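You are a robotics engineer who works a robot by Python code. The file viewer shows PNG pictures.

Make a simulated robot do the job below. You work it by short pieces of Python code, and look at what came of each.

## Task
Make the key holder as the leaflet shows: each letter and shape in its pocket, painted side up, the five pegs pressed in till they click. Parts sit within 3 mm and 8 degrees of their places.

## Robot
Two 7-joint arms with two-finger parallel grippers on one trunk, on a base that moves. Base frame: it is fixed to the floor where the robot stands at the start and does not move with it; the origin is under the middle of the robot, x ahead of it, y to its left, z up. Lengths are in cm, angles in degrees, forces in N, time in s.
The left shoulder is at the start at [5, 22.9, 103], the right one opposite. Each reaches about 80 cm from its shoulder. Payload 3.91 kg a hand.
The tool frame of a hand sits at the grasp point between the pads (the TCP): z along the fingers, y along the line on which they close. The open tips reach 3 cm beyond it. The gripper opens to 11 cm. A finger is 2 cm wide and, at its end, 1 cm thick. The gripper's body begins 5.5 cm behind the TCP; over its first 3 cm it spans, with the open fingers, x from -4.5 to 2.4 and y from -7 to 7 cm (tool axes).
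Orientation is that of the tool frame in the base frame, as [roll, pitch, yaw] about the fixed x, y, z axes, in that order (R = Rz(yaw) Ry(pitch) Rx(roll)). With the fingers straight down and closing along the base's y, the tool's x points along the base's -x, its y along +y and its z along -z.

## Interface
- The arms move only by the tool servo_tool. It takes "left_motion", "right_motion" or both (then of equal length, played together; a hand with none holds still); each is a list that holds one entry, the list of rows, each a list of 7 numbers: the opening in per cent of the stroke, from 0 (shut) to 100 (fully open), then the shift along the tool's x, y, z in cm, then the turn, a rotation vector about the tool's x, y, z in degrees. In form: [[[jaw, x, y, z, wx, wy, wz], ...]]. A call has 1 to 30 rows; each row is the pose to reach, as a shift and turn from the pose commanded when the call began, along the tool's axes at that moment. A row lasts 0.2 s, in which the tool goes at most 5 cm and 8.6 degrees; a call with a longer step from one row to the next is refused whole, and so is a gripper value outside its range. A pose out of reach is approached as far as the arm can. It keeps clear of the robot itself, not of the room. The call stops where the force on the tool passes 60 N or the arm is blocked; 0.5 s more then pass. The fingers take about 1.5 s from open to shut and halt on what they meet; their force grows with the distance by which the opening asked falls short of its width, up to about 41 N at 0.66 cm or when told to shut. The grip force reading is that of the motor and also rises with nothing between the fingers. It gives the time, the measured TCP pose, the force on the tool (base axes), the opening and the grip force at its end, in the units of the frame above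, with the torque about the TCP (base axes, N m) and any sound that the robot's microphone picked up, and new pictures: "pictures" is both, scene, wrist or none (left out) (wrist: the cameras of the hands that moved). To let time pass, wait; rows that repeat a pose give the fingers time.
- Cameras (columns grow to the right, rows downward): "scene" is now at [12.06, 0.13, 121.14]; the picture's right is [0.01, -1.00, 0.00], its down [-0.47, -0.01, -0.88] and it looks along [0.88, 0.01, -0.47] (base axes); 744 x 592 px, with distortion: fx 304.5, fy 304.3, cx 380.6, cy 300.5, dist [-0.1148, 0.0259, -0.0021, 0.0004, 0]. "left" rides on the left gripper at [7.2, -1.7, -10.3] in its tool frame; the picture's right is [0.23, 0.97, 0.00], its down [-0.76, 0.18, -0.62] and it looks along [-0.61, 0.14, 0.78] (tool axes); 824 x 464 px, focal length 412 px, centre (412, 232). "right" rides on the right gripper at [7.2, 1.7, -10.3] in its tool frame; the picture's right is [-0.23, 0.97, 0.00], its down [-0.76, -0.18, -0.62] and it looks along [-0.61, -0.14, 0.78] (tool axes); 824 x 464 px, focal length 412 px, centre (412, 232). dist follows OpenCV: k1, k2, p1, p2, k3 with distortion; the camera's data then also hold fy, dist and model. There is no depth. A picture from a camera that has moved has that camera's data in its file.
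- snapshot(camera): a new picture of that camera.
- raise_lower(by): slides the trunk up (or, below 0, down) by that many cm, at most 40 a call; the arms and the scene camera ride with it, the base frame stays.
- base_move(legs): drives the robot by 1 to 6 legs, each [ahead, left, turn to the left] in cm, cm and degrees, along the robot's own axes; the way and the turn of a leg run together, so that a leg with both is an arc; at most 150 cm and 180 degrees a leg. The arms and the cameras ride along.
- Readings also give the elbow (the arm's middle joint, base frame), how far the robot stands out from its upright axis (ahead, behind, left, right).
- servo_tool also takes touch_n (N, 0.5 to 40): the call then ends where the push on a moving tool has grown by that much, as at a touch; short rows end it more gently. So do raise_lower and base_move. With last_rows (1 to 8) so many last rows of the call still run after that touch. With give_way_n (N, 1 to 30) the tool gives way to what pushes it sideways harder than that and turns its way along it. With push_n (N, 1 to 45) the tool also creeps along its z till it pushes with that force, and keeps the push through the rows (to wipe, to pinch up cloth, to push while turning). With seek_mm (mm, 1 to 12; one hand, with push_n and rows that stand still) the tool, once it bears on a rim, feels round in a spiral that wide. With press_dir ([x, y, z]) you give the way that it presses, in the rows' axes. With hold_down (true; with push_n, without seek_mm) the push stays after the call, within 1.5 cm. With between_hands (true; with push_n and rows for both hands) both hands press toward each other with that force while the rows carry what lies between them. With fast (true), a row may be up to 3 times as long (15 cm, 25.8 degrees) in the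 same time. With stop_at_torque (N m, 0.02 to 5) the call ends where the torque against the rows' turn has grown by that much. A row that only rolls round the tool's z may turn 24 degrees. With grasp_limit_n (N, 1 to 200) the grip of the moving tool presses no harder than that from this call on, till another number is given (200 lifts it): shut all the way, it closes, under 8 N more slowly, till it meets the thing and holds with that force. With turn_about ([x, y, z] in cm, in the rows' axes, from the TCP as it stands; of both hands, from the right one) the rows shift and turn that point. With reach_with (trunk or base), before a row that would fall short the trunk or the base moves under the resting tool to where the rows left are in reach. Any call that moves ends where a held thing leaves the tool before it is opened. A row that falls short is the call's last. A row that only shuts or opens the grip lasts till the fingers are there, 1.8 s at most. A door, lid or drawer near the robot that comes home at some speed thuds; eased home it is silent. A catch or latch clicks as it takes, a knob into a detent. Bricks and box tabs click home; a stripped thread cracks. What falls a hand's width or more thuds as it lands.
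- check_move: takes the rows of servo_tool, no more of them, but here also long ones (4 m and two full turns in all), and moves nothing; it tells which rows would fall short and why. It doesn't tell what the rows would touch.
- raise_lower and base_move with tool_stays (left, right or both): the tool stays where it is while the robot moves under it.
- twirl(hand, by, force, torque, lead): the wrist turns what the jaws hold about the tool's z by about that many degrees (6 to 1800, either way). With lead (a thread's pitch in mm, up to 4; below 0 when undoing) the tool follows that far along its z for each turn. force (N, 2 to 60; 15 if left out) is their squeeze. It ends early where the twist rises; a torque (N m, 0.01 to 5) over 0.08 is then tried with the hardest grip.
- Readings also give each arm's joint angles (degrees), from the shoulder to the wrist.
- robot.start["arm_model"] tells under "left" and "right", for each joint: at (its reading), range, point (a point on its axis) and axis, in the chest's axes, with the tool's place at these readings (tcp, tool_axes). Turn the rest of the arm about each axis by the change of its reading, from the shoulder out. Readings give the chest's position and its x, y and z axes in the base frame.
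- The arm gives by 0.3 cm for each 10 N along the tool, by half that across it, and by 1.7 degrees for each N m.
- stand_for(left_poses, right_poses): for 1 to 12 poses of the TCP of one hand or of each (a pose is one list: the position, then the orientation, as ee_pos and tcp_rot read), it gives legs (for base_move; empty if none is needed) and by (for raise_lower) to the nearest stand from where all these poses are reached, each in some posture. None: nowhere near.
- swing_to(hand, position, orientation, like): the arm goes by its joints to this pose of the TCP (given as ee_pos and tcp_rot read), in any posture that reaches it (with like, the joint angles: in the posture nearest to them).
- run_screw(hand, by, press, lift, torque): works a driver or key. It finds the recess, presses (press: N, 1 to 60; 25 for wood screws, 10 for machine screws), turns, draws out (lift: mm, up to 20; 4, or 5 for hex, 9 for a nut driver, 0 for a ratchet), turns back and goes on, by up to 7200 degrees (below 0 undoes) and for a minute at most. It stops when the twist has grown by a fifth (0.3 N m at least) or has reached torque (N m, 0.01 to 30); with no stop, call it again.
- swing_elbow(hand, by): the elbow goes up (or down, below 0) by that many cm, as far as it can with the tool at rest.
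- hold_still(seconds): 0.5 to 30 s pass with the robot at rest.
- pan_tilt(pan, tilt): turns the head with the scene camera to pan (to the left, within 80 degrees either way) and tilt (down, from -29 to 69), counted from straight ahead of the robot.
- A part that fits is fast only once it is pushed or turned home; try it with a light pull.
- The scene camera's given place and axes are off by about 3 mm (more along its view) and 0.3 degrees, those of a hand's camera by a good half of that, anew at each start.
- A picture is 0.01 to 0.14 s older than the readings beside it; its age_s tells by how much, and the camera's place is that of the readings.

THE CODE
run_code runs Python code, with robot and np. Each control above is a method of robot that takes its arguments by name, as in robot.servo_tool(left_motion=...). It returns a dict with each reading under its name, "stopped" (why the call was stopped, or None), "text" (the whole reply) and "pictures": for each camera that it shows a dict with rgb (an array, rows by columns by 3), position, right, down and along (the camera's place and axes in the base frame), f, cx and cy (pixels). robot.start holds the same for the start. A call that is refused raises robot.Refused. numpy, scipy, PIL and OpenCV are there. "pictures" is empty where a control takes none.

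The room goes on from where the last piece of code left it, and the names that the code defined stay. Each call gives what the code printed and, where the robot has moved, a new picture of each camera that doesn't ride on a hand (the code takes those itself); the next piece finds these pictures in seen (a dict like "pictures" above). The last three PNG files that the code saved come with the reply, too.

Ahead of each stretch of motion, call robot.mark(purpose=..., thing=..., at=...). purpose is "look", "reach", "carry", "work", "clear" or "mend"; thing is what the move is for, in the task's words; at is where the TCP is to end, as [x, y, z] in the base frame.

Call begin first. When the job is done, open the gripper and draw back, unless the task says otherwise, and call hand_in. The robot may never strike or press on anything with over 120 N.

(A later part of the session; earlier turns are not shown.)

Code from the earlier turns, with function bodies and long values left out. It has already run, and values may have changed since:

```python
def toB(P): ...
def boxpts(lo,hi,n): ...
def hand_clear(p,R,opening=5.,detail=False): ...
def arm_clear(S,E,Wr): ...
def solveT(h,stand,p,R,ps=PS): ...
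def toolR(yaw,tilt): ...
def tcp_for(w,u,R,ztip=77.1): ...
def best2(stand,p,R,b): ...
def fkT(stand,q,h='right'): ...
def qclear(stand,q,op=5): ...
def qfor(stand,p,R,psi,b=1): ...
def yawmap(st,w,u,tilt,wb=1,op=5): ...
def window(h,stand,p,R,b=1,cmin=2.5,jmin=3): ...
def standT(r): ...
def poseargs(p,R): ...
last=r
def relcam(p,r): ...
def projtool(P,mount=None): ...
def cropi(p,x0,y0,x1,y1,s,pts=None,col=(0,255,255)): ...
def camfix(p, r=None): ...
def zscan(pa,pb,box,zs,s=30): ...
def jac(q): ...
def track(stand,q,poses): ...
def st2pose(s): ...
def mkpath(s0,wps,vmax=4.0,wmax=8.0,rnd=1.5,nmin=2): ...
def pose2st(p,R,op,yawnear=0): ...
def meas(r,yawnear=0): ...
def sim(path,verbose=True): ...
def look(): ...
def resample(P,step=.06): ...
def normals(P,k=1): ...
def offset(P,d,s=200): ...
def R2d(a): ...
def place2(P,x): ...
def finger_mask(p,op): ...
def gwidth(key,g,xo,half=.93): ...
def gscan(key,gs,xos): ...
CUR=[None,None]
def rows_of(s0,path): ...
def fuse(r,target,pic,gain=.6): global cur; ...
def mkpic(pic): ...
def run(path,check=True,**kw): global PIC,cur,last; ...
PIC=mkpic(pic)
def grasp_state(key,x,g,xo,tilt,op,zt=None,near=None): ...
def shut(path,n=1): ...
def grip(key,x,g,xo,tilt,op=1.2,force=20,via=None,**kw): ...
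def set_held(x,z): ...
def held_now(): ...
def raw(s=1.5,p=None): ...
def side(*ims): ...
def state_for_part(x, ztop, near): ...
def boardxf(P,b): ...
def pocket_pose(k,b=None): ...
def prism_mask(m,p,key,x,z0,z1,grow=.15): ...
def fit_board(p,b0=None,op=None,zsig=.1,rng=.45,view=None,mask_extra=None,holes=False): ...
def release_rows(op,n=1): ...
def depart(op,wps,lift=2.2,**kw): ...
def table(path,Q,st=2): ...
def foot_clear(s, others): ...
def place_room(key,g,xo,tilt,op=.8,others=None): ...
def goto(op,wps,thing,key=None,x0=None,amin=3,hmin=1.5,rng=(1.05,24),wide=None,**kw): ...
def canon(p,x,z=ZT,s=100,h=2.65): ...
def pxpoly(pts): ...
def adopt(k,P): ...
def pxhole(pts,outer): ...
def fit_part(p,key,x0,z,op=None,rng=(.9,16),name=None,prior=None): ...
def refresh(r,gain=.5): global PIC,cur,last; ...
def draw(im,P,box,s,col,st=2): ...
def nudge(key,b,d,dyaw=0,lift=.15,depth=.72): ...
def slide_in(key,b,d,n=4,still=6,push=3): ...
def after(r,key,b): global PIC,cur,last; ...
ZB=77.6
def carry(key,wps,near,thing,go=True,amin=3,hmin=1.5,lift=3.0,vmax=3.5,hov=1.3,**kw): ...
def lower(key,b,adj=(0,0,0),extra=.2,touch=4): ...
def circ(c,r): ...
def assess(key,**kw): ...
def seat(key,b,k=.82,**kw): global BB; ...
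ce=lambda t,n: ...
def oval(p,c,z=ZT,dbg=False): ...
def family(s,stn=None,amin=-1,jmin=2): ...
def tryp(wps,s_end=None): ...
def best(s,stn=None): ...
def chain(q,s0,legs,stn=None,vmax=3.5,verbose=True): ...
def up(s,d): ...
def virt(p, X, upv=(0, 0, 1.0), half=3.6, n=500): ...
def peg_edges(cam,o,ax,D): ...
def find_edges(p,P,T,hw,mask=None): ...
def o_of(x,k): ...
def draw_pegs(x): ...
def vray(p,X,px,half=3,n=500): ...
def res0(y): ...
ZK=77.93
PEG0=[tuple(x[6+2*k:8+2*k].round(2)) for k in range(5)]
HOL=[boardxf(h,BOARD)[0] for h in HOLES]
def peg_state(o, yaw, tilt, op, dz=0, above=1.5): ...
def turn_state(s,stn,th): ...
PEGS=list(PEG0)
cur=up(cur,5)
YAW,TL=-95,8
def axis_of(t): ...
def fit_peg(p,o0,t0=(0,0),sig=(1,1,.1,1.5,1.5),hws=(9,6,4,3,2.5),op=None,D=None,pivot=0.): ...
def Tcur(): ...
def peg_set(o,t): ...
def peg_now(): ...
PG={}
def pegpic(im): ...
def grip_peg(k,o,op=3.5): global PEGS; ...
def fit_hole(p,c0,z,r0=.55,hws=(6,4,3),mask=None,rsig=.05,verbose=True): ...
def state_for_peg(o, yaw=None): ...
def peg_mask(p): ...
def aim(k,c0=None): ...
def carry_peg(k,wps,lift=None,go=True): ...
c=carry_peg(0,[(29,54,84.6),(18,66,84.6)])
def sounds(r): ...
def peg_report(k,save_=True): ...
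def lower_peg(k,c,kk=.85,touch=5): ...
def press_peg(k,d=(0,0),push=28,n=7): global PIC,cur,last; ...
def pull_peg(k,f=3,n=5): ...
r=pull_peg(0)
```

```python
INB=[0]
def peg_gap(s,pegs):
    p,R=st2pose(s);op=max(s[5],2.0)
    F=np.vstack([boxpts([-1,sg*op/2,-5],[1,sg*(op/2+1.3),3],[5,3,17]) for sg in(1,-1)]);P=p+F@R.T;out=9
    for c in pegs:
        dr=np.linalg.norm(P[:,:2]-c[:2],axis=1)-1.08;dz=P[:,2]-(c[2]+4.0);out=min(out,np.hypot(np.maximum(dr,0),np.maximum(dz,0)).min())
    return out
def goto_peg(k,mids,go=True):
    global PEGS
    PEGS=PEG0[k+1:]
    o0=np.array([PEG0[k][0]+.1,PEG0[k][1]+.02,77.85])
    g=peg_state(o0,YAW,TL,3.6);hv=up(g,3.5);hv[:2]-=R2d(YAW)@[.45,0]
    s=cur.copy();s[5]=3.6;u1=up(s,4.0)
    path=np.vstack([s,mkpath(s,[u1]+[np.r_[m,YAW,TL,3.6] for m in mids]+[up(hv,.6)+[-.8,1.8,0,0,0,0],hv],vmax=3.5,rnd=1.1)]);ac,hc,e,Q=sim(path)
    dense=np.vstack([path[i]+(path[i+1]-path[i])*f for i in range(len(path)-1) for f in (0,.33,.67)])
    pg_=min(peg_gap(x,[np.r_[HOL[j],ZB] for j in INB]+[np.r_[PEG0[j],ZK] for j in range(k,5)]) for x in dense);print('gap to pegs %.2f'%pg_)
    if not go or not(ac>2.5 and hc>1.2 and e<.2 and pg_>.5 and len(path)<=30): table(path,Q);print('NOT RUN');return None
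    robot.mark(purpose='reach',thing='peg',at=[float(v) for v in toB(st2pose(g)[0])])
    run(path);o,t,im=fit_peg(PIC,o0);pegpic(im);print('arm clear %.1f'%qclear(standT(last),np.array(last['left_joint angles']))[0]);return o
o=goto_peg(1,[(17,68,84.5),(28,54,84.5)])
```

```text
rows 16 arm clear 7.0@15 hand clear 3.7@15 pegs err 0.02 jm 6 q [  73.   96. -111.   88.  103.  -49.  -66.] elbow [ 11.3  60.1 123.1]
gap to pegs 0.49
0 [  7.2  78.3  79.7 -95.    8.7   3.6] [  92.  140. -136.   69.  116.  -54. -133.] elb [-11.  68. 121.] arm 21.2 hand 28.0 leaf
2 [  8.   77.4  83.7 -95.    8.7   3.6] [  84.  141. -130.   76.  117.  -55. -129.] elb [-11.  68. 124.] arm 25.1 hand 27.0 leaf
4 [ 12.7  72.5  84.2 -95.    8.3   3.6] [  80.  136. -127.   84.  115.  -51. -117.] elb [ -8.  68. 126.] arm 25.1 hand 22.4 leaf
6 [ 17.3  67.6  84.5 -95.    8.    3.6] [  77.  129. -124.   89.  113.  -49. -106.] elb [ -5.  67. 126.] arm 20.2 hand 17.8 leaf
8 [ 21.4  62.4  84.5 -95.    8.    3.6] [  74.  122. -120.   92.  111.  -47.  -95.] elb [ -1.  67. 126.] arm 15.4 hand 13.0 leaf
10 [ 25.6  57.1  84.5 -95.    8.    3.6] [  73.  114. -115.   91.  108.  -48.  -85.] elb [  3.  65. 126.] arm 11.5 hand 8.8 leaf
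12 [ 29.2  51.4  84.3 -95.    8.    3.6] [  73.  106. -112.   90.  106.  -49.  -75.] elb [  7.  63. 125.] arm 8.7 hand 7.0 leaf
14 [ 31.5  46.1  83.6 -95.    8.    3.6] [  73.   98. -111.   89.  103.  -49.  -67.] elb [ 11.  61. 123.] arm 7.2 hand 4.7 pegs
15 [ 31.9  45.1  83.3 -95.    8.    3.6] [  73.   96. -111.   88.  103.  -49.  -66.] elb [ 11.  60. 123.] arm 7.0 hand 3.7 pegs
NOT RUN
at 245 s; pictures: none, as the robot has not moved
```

```python
def goto_peg(k,mids,go=True):
    global PEGS
    PEGS=PEG0[k+1:]
    o0=np.array([PEG0[k][0]+.1,PEG0[k][1]+.02,77.85])
    g=peg_state(o0,YAW,TL,3.6);hv=up(g,3.5);hv[:2]-=R2d(YAW)@[.45,0]
    s=cur.copy();s[5]=3.6;u0=up(s,1.2);u1=up(s,4.4)
    path=np.vstack([s,u0,mkpath(u0,[u1]+[np.r_[m,YAW,TL,3.6] for m in mids]+[up(hv,.6)+[-.8,1.8,0,0,0,0],hv],vmax=3.5,rnd=1.1)]);ac,hc,e,Q=sim(path)
    dense=np.vstack([path[i]+(path[i+1]-path[i])*f for i in range(len(path)-1) for f in (0,.33,.67)])
    pg_=min(peg_gap(x,[np.r_[HOL[j],ZB] for j in INB]+[np.r_[PEG0[j],ZK] for j in range(k,5)]) for x in dense);print('gap to pegs %.2f'%pg_)
    if not go or not(ac>2.5 and hc>1.2 and e<.2 and pg_>.5 and len(path)<=30): table(path,Q,1);print('NOT RUN');return None
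    robot.mark(purpose='reach',thing='peg',at=[float(v) for v in toB(st2pose(g)[0])])
    run(path);o,t,im=fit_peg(PIC,o0);pegpic(im);print('arm clear %.1f'%qclear(standT(last),np.array(last['left_joint angles']))[0]);return o
HOL[0]=np.array([7.15,78.53])
o=goto_peg(1,[(17,68,84.5),(28,54,84.5)])
```

```text
rows 17 arm clear 7.0@16 hand clear 3.7@16 pegs err 0.02 jm 6 q [  73.   96. -111.   88.  103.  -49.  -66.] elbow [ 11.3  60.1 123.1]
gap to pegs 0.68
t 249.6 at [ 31.75  44.7   83.45 -95.37   7.69] d [-0.19 -0.38  0.18 -0.37 -0.31] open 3.6 grip 0.0 F [ 0.6  0.4 -0.1] q [70, 97, -107, 89, 103, -50, -66] elb [ 11.1  59.8 123.2] ["left joints allow a turn about the tool's z of: [100.0, -230.0]"]
peg base [31.93 44.78 77.8 ] lean [ 0.4 -0.7] head [31.95 44.74 81.2 ] used 77/79 mad 0.21 px [-0.0, -0.0, 0.0]
arm clear 6.8
at 250 s; pictures: scene, a.png
```

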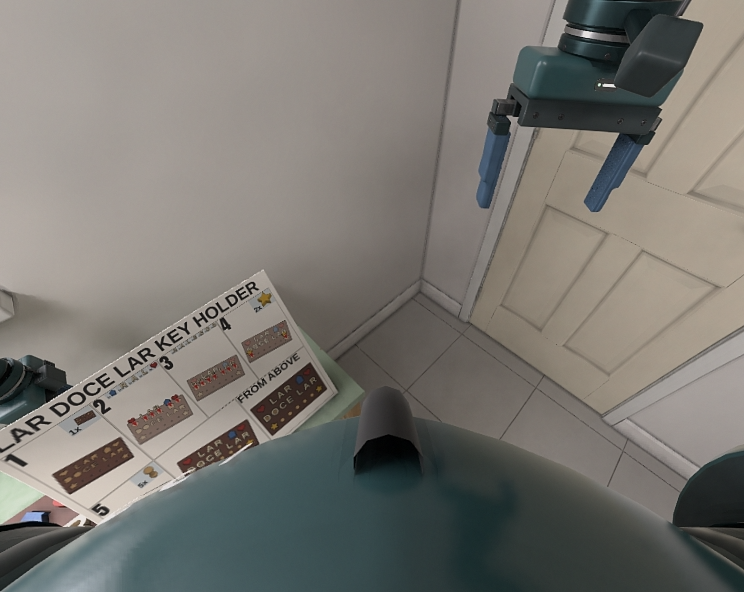

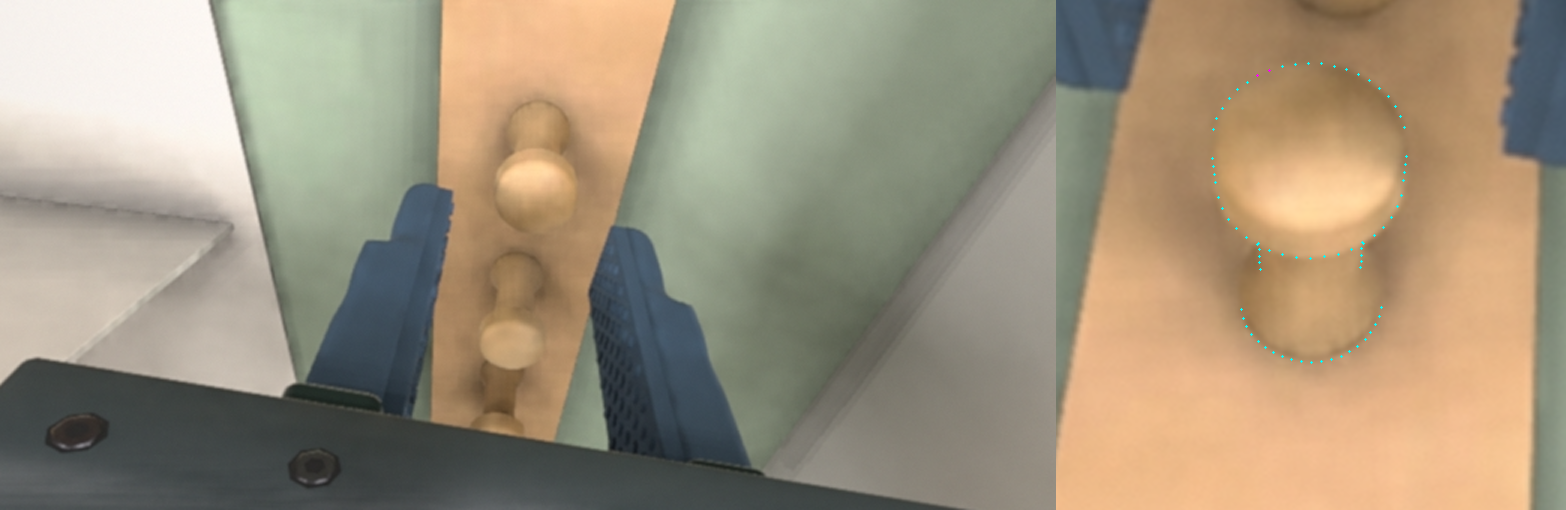

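```python
ZK=77.8
grip_peg(1,o)
carry_peg(1,[(28,53,84.6),(17,65,84.6)],lift=4.2,go=False)
```

```text
rows 4 arm clear 5.3@3 hand clear 3.1@3 pegs err 0.01 jm 35 q [  68.   91. -112.   84.  107.  -43.  -68.] elbow [ 12.9  58.3 121.9]
t 251.5 at [ 31.94  44.73  79.71 -94.98   8.02] d [ 0.05  0.26 -0.02  0.02  0.02] open 2.01 grip 40.9 F [ 0.  -0.4 -1. ] q [67, 92, -111, 84, 108, -43, -69] elb [ 12.9  58.2 122.1] ["left joints allow a turn about the tool's z of: [100.0, -240.0]"]
peg base [32.03 44.64 77.72] lean [-1.   0.8] head [31.97 44.69 81.12] used 55/79 mad 0.30 px [0.2, 0.0, 0.4]
head in tool [-0.23  0.04  1.6 ] axis [-0.127 -0.017 -0.992]
rows 18 arm clear 5.6@0 hand clear 3.2@0 pegs err 0.02 jm 5 q [  80.  142. -132.   87.  115.  -46. -121.] elbow [-11.6  67.7 126. ]
0 [ 31.9  44.7  80.2 -95.    8.    0. ] [  67.   92. -110.   84.  107.  -44.  -68.] elb [ 13.  59. 122.] arm 5.6 hand 3.2 pegs
2 [ 31.9  44.9  82.5 -95.    8.    0. ] [  69.   95. -108.   87.  104.  -48.  -67.] elb [ 12.  60. 123.] arm 6.5 hand 3.4 pegs
4 [ 29.5  49.9  84.3 -95.    7.6   0. ] [  69.  104. -108.   91.  105.  -49.  -72.] elb [  8.  62. 125.] arm 7.9 hand 6.8 leaf
6 [ 25.9  55.3  84.6 -95.    7.3   0. ] [  69.  113. -112.   94.  107.  -47.  -80.] elb [  4.  65. 126.] arm 10.2 hand 7.2 leaf
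8 [ 21.4  60.2  84.6 -95.    7.3   0. ] [  69.  121. -116.   96.  109.  -45.  -89.] elb [  0.  66. 127.] arm 13.5 hand 10.7 leaf
10 [ 16.9  65.   84.6 -95.    7.3   0. ] [  71.  128. -121.   95.  112.  -44.  -99.] elb [ -4.  67. 128.] arm 17.9 hand 15.0 leaf
12 [ 12.   69.3  84.3 -95.    7.3   0. ] [  74.  136. -126.   93.  113.  -45. -110.] elb [ -8.  67. 128.] arm 22.6 hand 19.0 leaf
14 [  7.8  73.   83.6 -95.    7.3   0. ] [  77.  141. -130.   89.  115.  -46. -119.] elb [-11.  68. 127.] arm 25.5 hand 22.4 leaf
16 [  7.   73.7  82.8 -95.    7.3   0. ] [  79.  142. -131.   88.  115.  -46. -121.] elb [-12.  68. 126.] arm 24.8 hand 23.1 leaf
17 [  7.   73.7  82.5 -95.    7.3   0. ] [  80.  142. -132.   87.  115.  -46. -121.] elb [-12.  68. 126.] arm 24.4 hand 23.1 leaf
NOT RUN
at 252 s; pictures: scene, a.png
```

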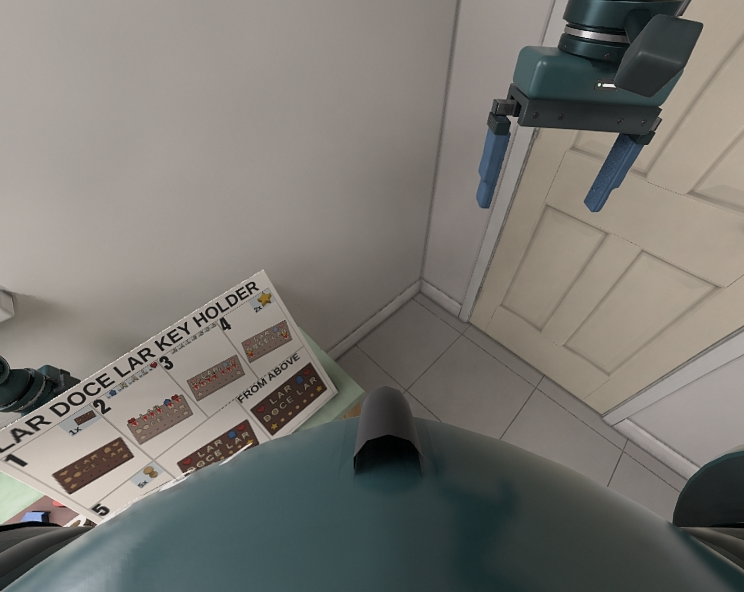

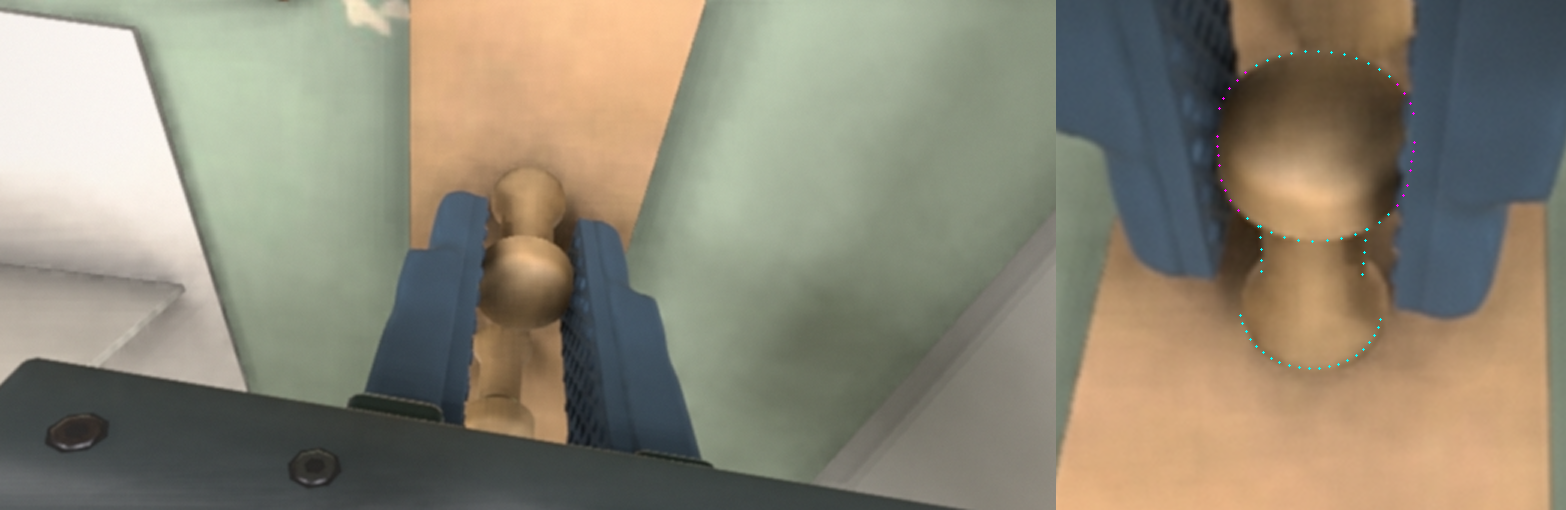

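```python
def square_peg():
    h=PG['o']+3.4*PG['a'];a=PG['a'].copy();a[1]=0;a/=np.linalg.norm(a);PG['a']=a;PG['o']=h-3.4*a
square_peg()
c=carry_peg(1,[(28,53,84.6),(17,65,84.6)],lift=4.2)
```

```text
rows 18 arm clear 5.6@0 hand clear 3.2@0 pegs err 0.02 jm 5 q [  80.  142. -132.   87.  115.  -46. -121.] elbow [-11.6  67.7 126. ]
t 255.6 at [  7.03  73.76  82.32 -94.98   7.63] d [-0.08  0.11 -0.28  0.02  0.35] open 2.01 grip 41.1 F [-0.6 -0.   0.3] q [80, 140, -134, 86, 117, -45, -123] elb [-11.1  67.5 126. ] ["left joints allow a turn about the tool's z of: [50.0, -320.0]"]
peg base [ 7.05 73.78 80.33] lean [ 0.2 -1.1] head [ 7.06 73.71 83.73] used 54/79 mad 0.25 px [0.2, 0.0, -0.0]
moved in hand [-0.01  0.09  0.  ] [-0.  -1.4]
 hole 1 [ 7.15 73.56  0.57] off [ 0.03 -0.08] used 29
 hole 3 [ 7.17 63.56  0.52] off [ 0.03 -0.09] used 40
to go [ 0.09 -0.22] collar above board 2.73
at 256 s; pictures: scene, a.png
```

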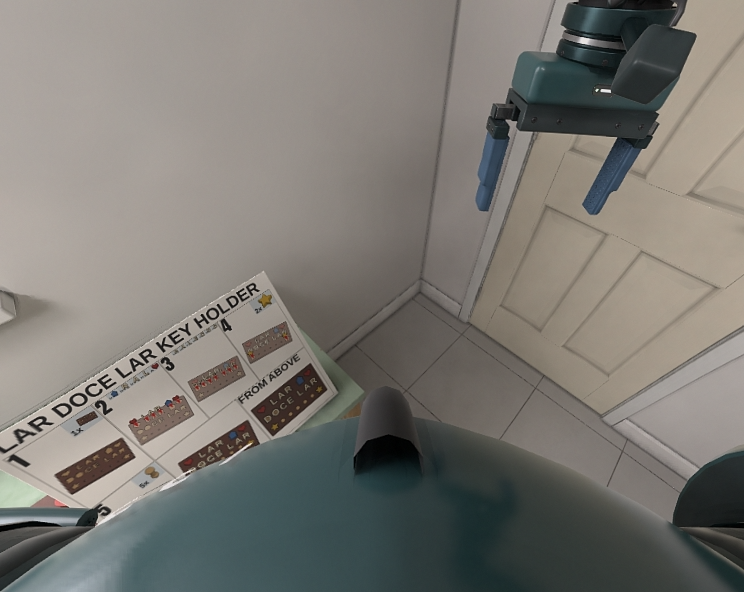

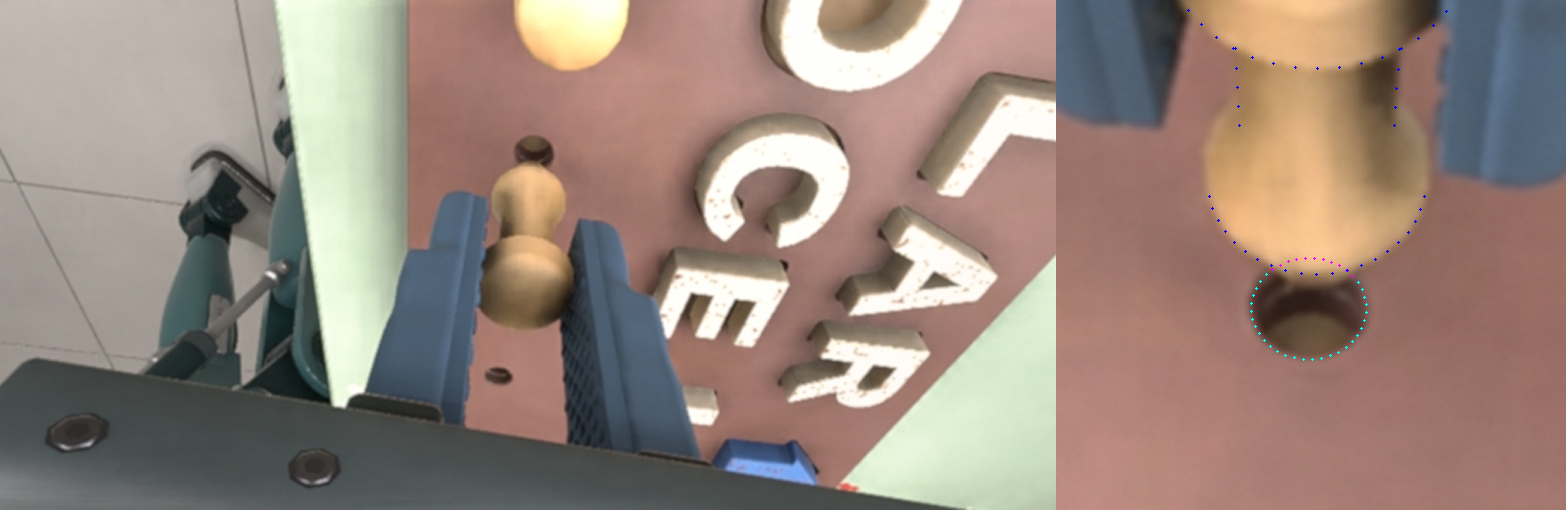

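```python
r=lower_peg(1,c+[0,-.03],kk=1)
```

```text
STOPPED: stopped in row 9 (left hand): the force on the tool changed by as much as was asked; the commanded pose now lies on the row's line, as far along as the tool got
t 257.9 at [  7.11  73.57  80.01 -94.96   8.63] d [-0.02  0.02  0.58  0.04 -0.09] open 2.01 grip 40.7 F [-0.4 -0.4 -1.6] q [85, 140, -137, 82, 116, -45, -124] elb [-10.8  67.5 124.2] ["left joints allow a turn about the tool's z of: [50.0, -320.0]", "stopped in row 9 (left hand): the force on the tool changed by as much as was asked; the commanded pose now lies on the row's line, as far along as the tool got"]
peg base [ 7.11 73.57 78.04] lean [ 0.4 -0.5] head [ 7.14 73.54 81.44] used 52/79 mad 0.21 px [-0.0, 0.0, 0.1]
moved in hand [-0.02  0.02  0.01] [ 0.5 -0.5] | collar above board 0.43 off hole [-0.01 -0.07]
at 258 s; pictures: scene, a.png
```

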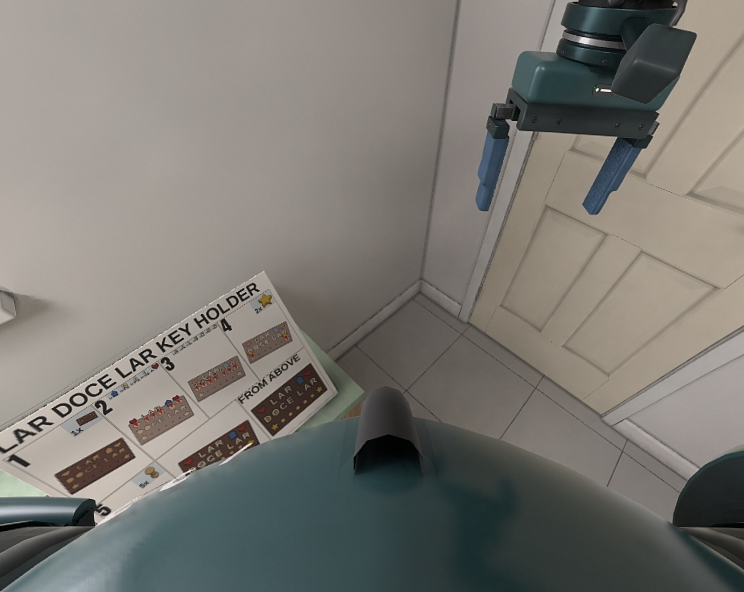

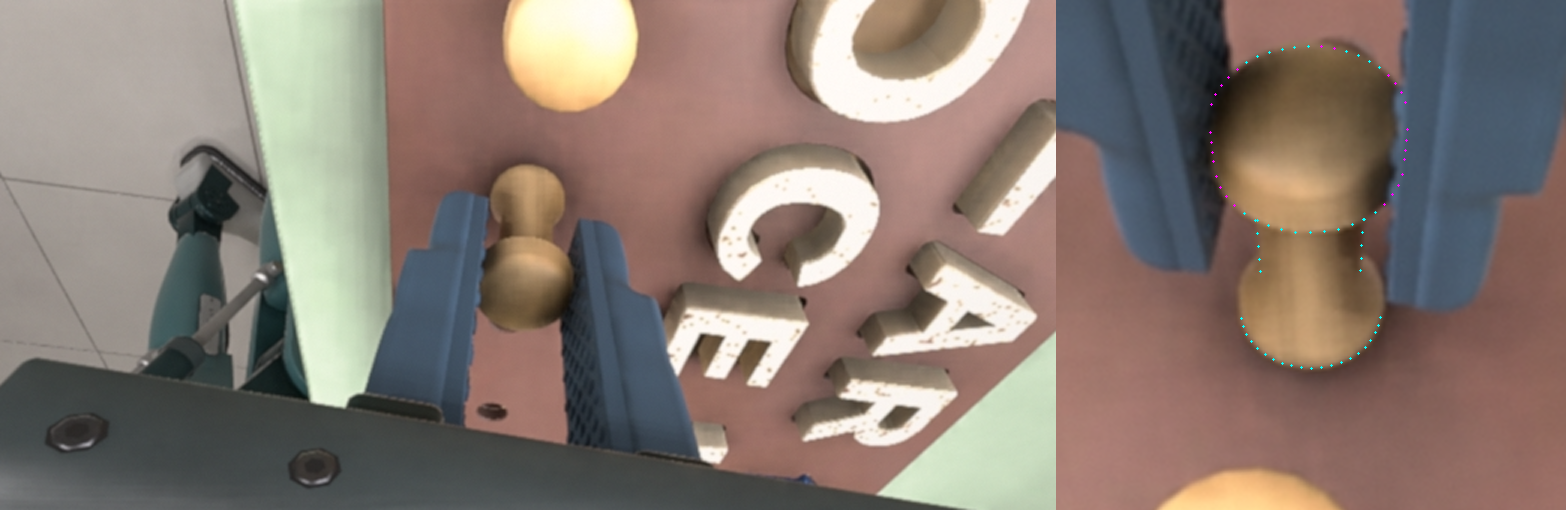

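```python
r=press_peg(1)
if 'snap' in r['text'] or 'click' in r['text']: r=pull_peg(1,f=2)
```

```text
['heard: snap'] None [  7.1   73.54  79.39 -94.79   8.44   0.  ] [-1.4 -1.8 25.2] 2.01
peg base [ 7.11 73.51 77.52] lean [0.5 0.1] head [ 7.14 73.52 80.92] used 53/79 mad 0.24 px [0.0, 0.0, 0.1]
moved in hand [-0.01 -0.02  0.11] [0.4 0.4] | collar above board -0.19 off hole [-0.01 -0.13]
[] None [  7.18  73.55  79.51 -94.87   8.4    0.  ] [-0.5 -0.7 -7. ] 2.01
rose by 0.12 mean [-0.66, -0.19, 0.76]
peg base [ 7.19 73.53 77.63] lean [ 0.6 -0. ] head [ 7.23 73.53 81.03] used 53/79 mad 0.24 px [0.0, -0.0, 0.3]
moved in hand [-0.01 -0.02  0.11] [0.4 0.3] | collar above board -0.08 off hole [ 0.07 -0.11]
at 261 s; pictures: scene, a.png
```

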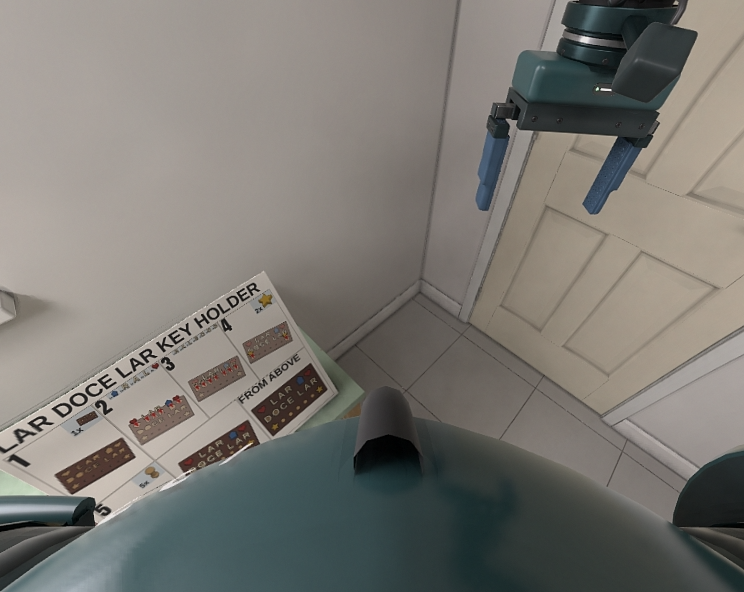

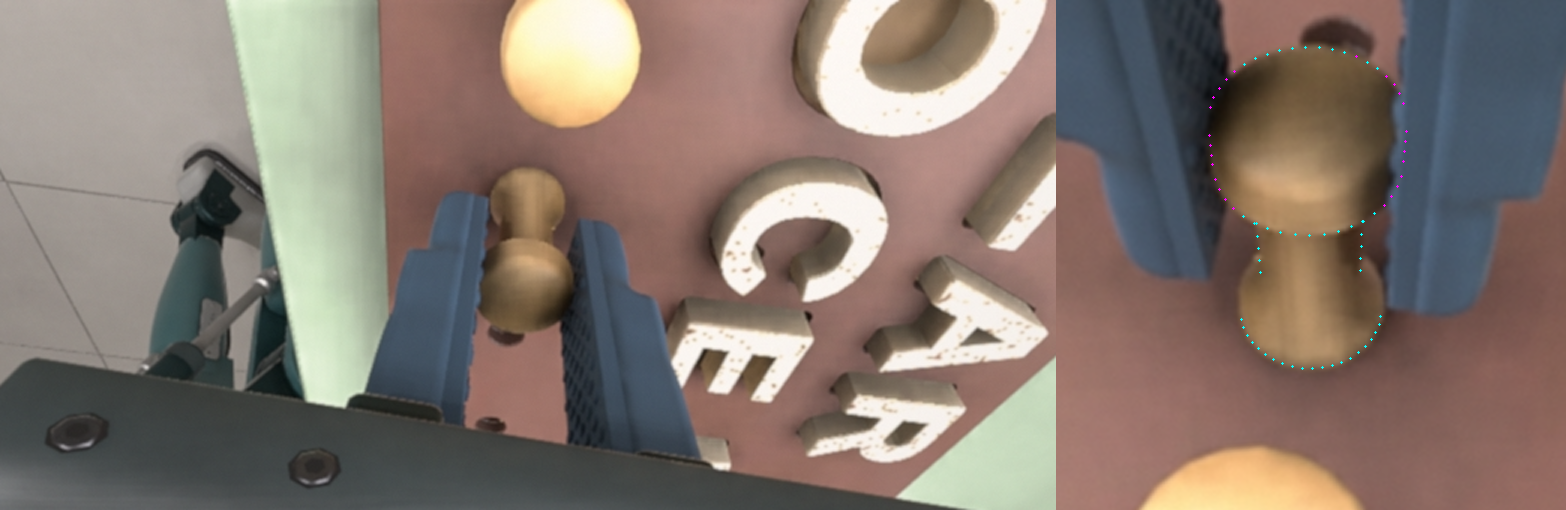

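```python
INB.append(1);HOL[1]=np.array([7.15,73.54])
for j in (2,3,4): HOL[j]=HOL[j]+[.02,-.08]
o=goto_peg(2,[(17,65,84.5),(28,52,84.5)])
```

```text
rows 17 arm clear 6.2@16 hand clear 3.7@16 pegs err 0.02 jm 6 q [  68.   91. -103.   90.   99.  -50.  -57.] elbow [ 13.1  58.  122.4]
gap to pegs 0.68
t 265.6 at [ 32.09  39.49  83.39 -94.9    8.2 ] d [ 0.08 -0.14  0.2   0.1   0.2 ] open 3.58 grip 0.0 F [ 1.  -0.5  1.2] q [66, 91, -101, 90, 99, -50, -57] elb [ 13.5  58.1 122.6] ["left joints allow a turn about the tool's z of: [110.0, -220.0]"]
peg base [31.98 39.42 77.72] lean [-0.   0.1] head [31.98 39.42 81.12] used 78/79 mad 0.26 px [-0.0, 0.3, 0.3]
arm clear 6.6
at 266 s; pictures: scene, a.png
```

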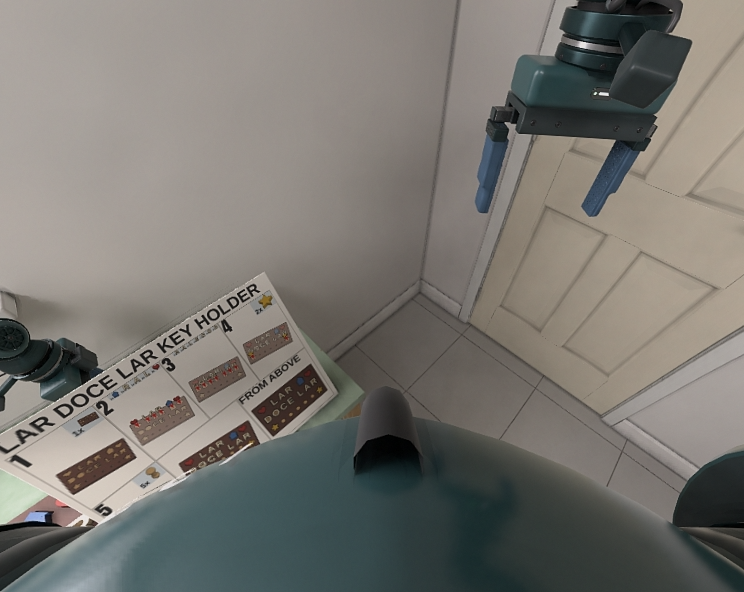

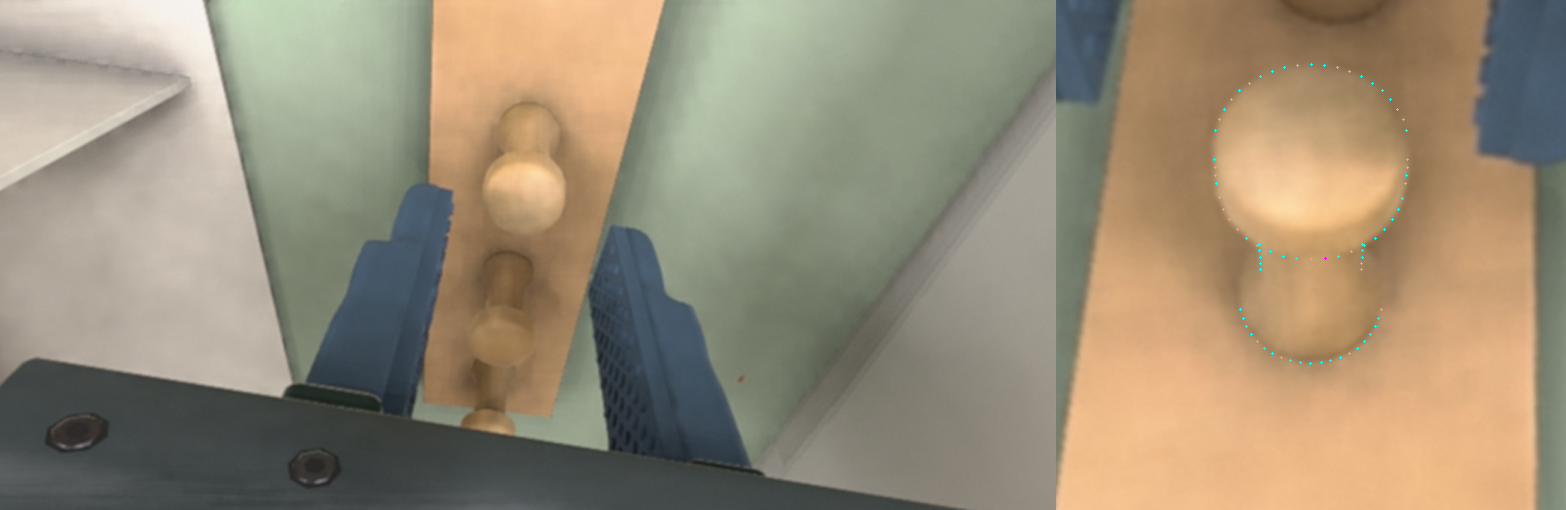

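```python
grip_peg(2,o);square_peg()
assert 1.9<last['left_grip_width']<2.15 and abs((PG['o']+3.4*PG['a'])[0])<.45
c=carry_peg(2,[(29,50,84.6),(18,61,84.6)],lift=4.2)
```

```text
rows 4 arm clear 4.7@3 hand clear 3.2@3 pegs err 0.02 jm 42 q [  63.   86. -105.   86.  101.  -43.  -58.] elbow [ 14.7  56.3 121.5]
t 267.3 at [ 31.93  39.26  79.84 -94.97   8.18] d [-0.06  0.09  0.28  0.03  0.18] open 2.04 grip 41.1 F [-0.4 -0.  -0.2] q [62, 87, -104, 87, 100, -43, -57] elb [ 14.4  56.7 121.7] ["left joints allow a turn about the tool's z of: [110.0, -230.0]"]
peg base [32.   39.32 77.76] lean [-0.8  0.3] head [31.95 39.33 81.16] used 54/79 mad 0.32 px [0.0, -0.0, -0.1]
head in tool [-0.11  0.02  1.69] axis [-0.139 -0.007 -0.99 ]
rows 18 arm clear 5.0@0 hand clear 3.2@0 pegs err 0.01 jm 8 q [  73.  138. -134.   98.  115.  -37. -113.] elbow [ -9.4  67.3 128.9]
t 271.3 at [  7.12  68.63  82.77 -94.9    7.65] d [ 0.01  0.21  0.32  0.1  -0.34] open 2.04 grip 41.0 F [ 0.4  1.4 -0.5] q [72, 138, -134, 98, 115, -37, -113] elb [ -9.3  67.5 129.3] ["left joints allow a turn about the tool's z of: [60.0, -320.0]"]
peg base [ 7.2  68.73 80.66] lean [-0.9 -0.8] head [ 7.15 68.69 84.06] used 53/79 mad 0.23 px [0.1, 0.2, 0.2]
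moved in hand [ 0.06  0.03 -0.03] [-1.1 -0.4]
 hole 2 [ 7.14 68.58  0.57] off [-0.01  0.02] used 32
 hole 4 [ 7.17 58.64  0.52] off [0.01 0.06] used 40
to go [-0.06 -0.16] collar above board 3.06
at 271 s; pictures: scene, a.png
```

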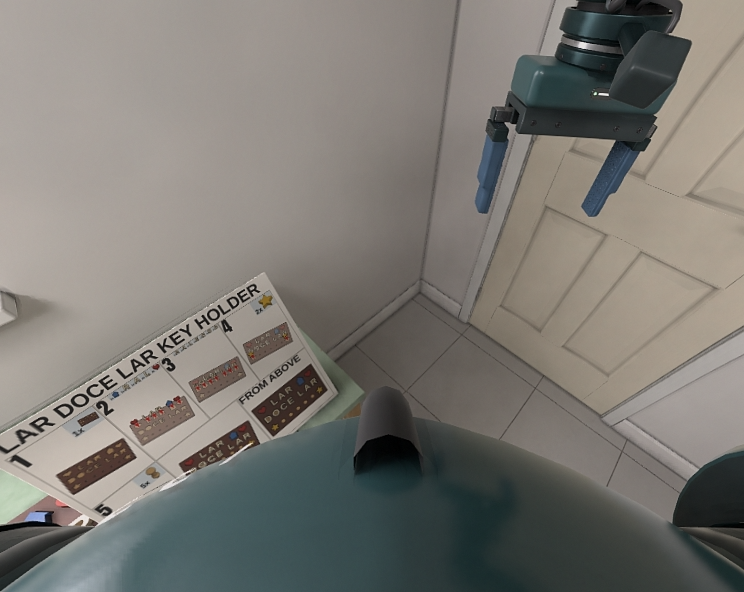

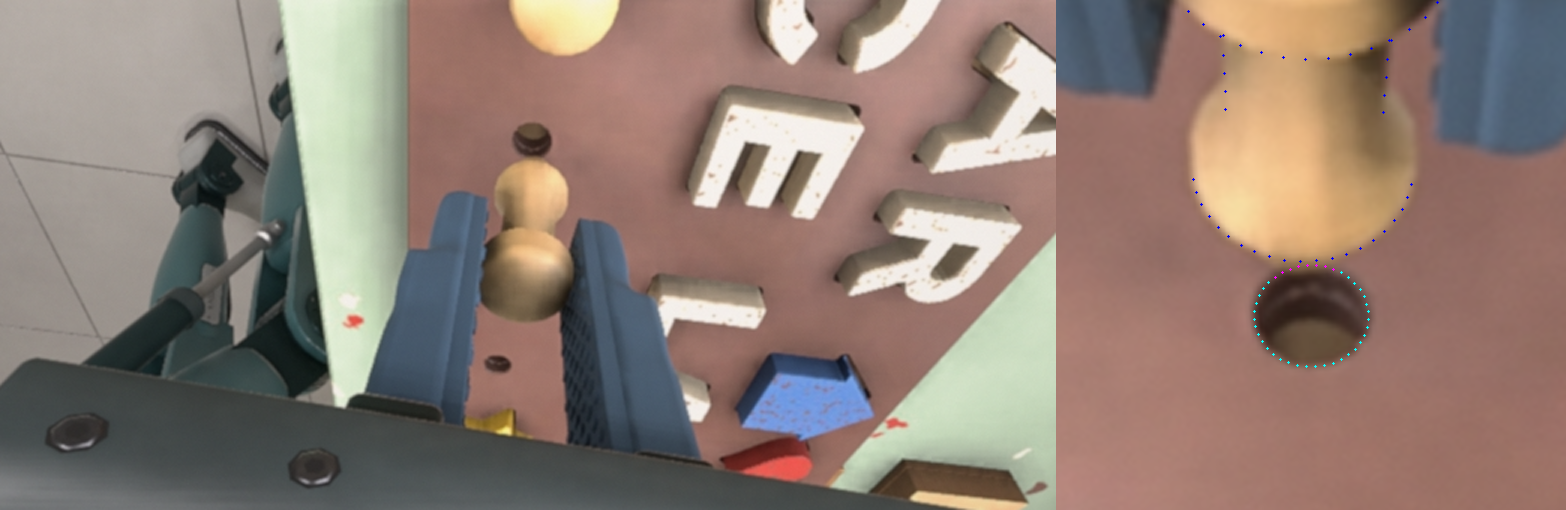

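```python
def insert_peg(k,c):
    r=lower_peg(k,c+[-.01,-.02],kk=1)
    o,t=peg_now()
    if o[2]-ZB>.7: print('ON THE RIM');return False
    r=press_peg(k)
    if 'snap' not in r['text'] and 'click' not in r['text']: print('NO CLICK');return False
    r=pull_peg(k,f=2);return True
ok=insert_peg(2,c)
```

```text
STOPPED: stopped in row 9 (left hand): the force on the tool changed by as much as was asked; the commanded pose now lies on the row's line, as far along as the tool got
t 273.5 at [  7.05  68.4   80.12 -95.01   8.73] d [ 0.   -0.09  0.55 -0.01  0.2 ] open 2.04 grip 40.9 F [ 0.2 -0.3 -2.4] q [77, 137, -138, 94, 115, -36, -115] elb [ -9.1  67.7 127. ] ["left joints allow a turn about the tool's z of: [60.0, -320.0]", "stopped in row 9 (left hand): the force on the tool changed by as much as was asked; the commanded pose now lies on the row's line, as far along as the tool got"]
peg base [ 7.11 68.51 78.02] lean [-0.5 -0.7] head [ 7.08 68.47 81.42] used 55/79 mad 0.22 px [0.0, -0.0, 0.0]
moved in hand [-0.03  0.04  0.02] [ 0.8 -1. ] | collar above board 0.40 off hole [-0.04 -0.05]
['heard: snap'] None [  7.16  68.48  79.67 -94.96   8.63   0.  ] [-0.8 -1.  26.1] 2.04
peg base [ 7.2  68.49 77.55] lean [ 0.1 -0. ] head [ 7.2  68.49 80.95] used 54/79 mad 0.26 px [0.0, 0.0, 0.4]
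moved in hand [-0.06 -0.05 -0.  ] [ 1.5 -0.3] | collar above board -0.04 off hole [ 0.05 -0.07]
[] None [  7.09  68.48  79.79 -94.97   8.64   0.  ] [ 0.2  0.6 -7.7] 2.04
rose by 0.11 mean [1.02, -0.04, -1.11]
peg base [ 7.12 68.52 77.69] lean [ 0.2 -0.1] head [ 7.13 68.52 81.09] used 54/79 mad 0.24 px [-0.0, 0.0, 0.3]
moved in hand [-0.06 -0.03  0.02] [ 1.3 -0.3] | collar above board 0.07 off hole [-0.03 -0.04]
at 277 s; pictures: scene, a.png
```

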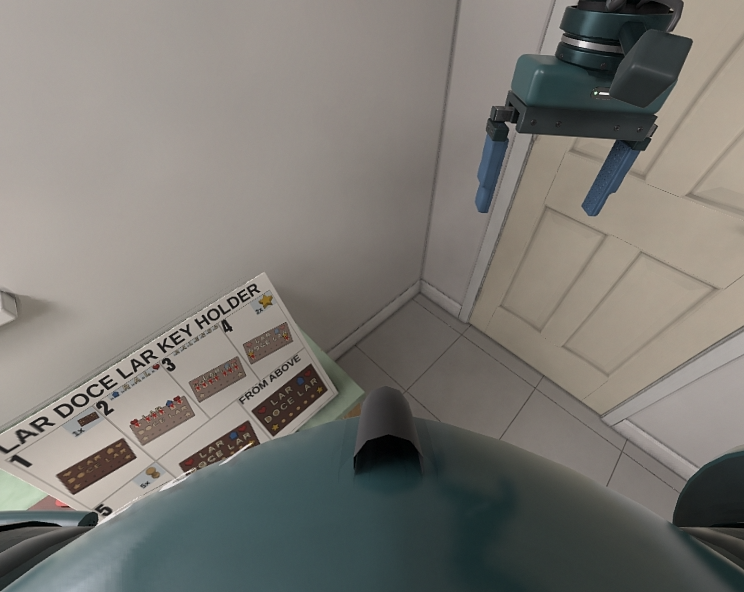

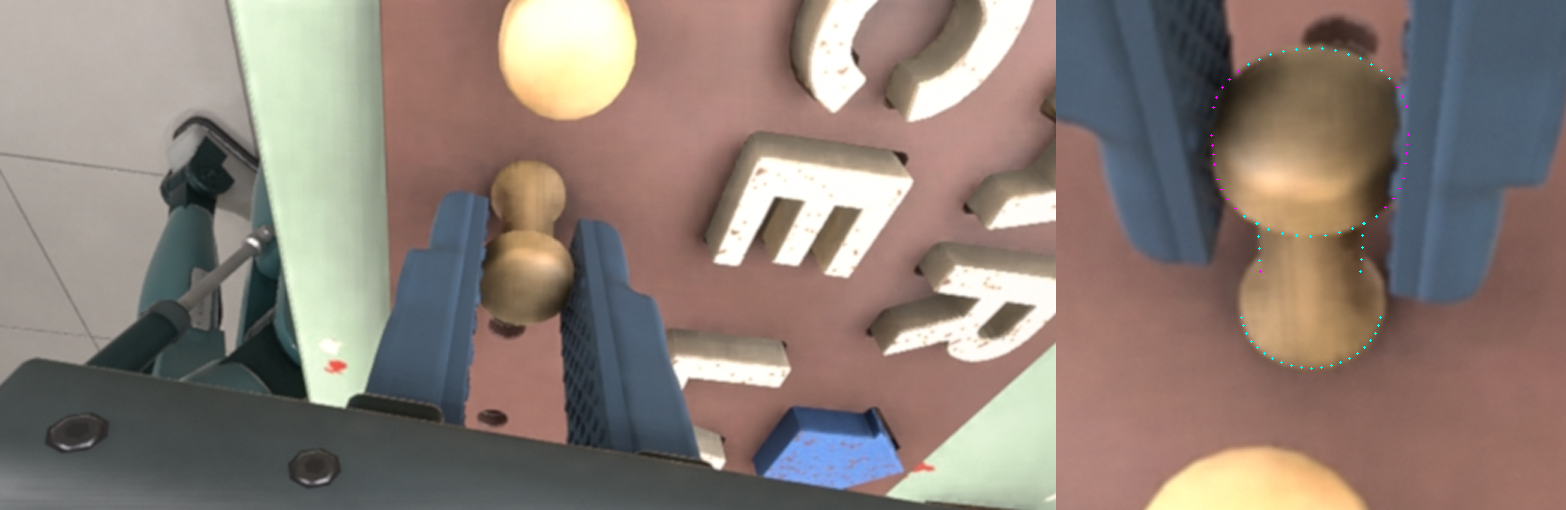

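```python
INB.append(2)
o=goto_peg(3,[(18,61,84.5),(29,51,84.5),(31,41,84.3)])
```

```text
rows 18 arm clear 6.3@15 hand clear 3.7@17 pegs err 0.01 jm 8 q [ 65.  85. -98.  91.  94. -52. -47.] elbow [ 15.2  55.6 121.4]
gap to pegs 0.67
t 281.4 at [ 32.1   34.05  83.31 -95.28   7.71] d [-0.06 -0.08  0.07 -0.28 -0.29] open 3.63 grip 0.1 F [-0.2 -0.2 -0.6] q [63, 85, -96, 91, 94, -52, -48] elb [ 15.1  55.2 121.2] ["left joints allow a turn about the tool's z of: [120.0, -220.0]"]
peg base [32.03 33.88 77.82] lean [-0.2 -0.4] head [32.02 33.86 81.22] used 79/79 mad 0.23 px [-0.0, 0.0, 0.3]
arm clear 6.3
at 281 s; pictures: scene, a.png
```

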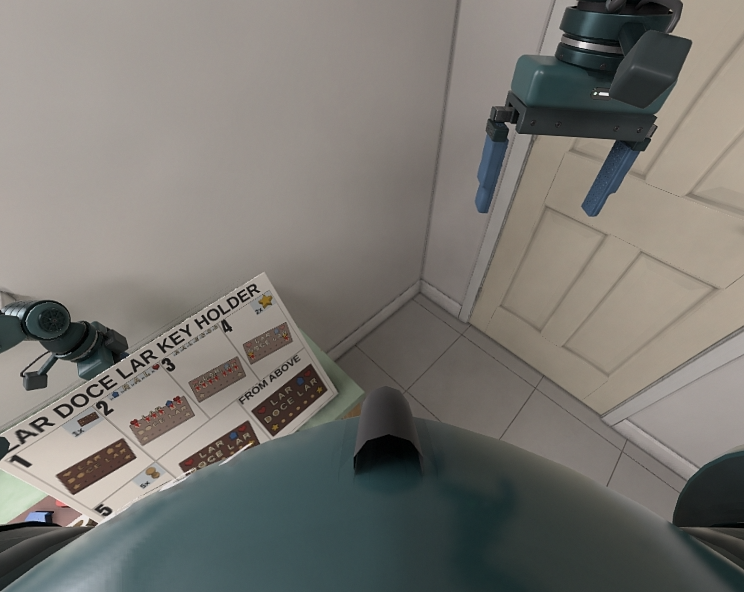

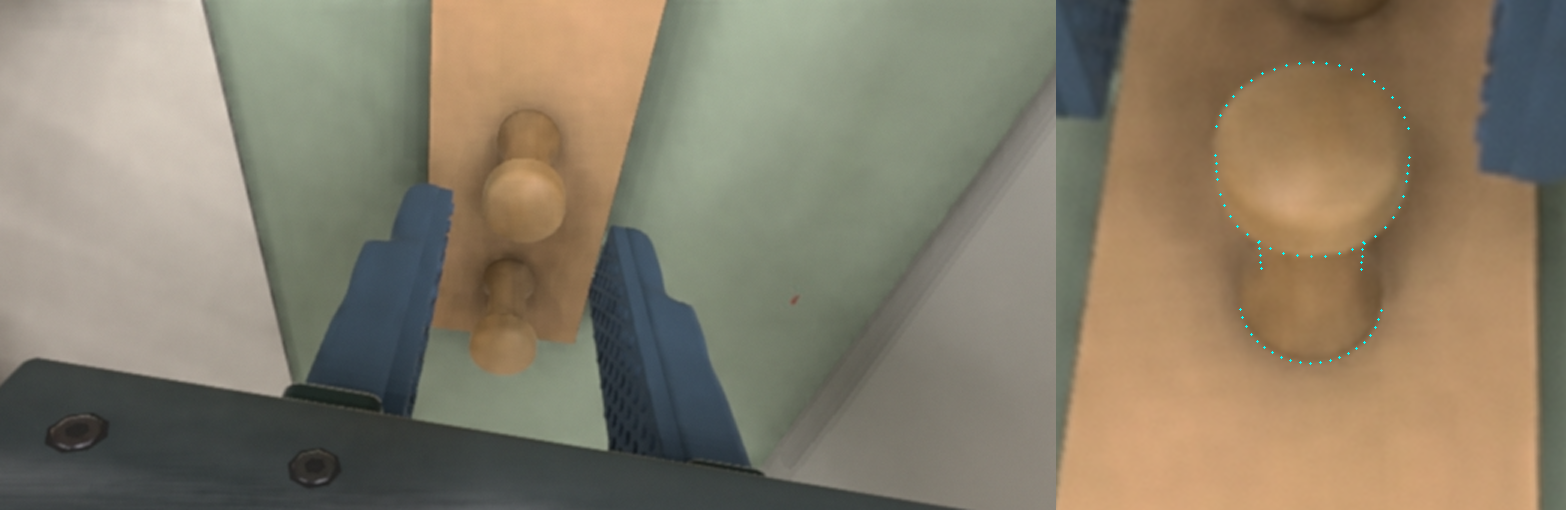

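```python
grip_peg(3,o);square_peg()
assert 1.9<last['left_grip_width']<2.15 and abs((PG['o']+3.4*PG['a'])[0])<.45
c=carry_peg(3,[(31,42,84.5),(28.5,51.5,84.6),(18,59,84.6)],lift=4.2)
```

```text
rows 4 arm clear 4.6@3 hand clear 3.1@3 pegs err 0.02 jm 49 q [ 60.  81. -98.  86.  94. -47. -48.] elbow [ 16.1  54.1 119.9]
t 283.5 at [ 31.94  33.59  79.78 -94.81   8.03] d [-0.14 -0.13  0.08  0.19  0.03] open 2.02 grip 40.8 F [0.9 0.1 1. ] q [60, 81, -97, 87, 94, -47, -47] elb [ 15.8  54.3 120.1] ["left joints allow a turn about the tool's z of: [120.0, -220.0]"]
peg base [31.98 33.93 77.84] lean [-0.3 -0.3] head [31.96 33.91 81.24] used 52/79 mad 0.23 px [-0.0, -0.0, -0.0]
head in tool [0.11 0.   1.51] axis [-0.146 -0.002 -0.989]
rows 19 arm clear 4.8@0 hand clear 3.1@0 pegs err 0.02 jm 13 q [  64.  133. -133.  108.  112.  -27. -102.] elbow [ -6.1  66.7 131.1]
t 287.6 at [  7.13  63.22  82.42 -95.28   8.77] d [ 0.02 -0.03 -0.04 -0.28  0.39] open 2.02 grip 41.4 F [-0.1 -0.5  0.3] q [66, 134, -134, 107, 111, -28, -102] elb [ -6.7  67.  130.7] ["left joints allow a turn about the tool's z of: [70.0, -310.0]"]
peg base [ 7.17 63.49 80.42] lean [0.5 0.6] head [ 7.2  63.53 83.82] used 54/79 mad 0.24 px [-0.0, 0.3, 0.4]
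moved in hand [ 0.01 -0.04 -0.06] [0.2 0.2]
 hole 3 [ 7.11 63.56  0.57] off [-0.05 -0.01] used 37
to go [-0.06  0.06] collar above board 2.82
at 288 s; pictures: scene, a.png
```

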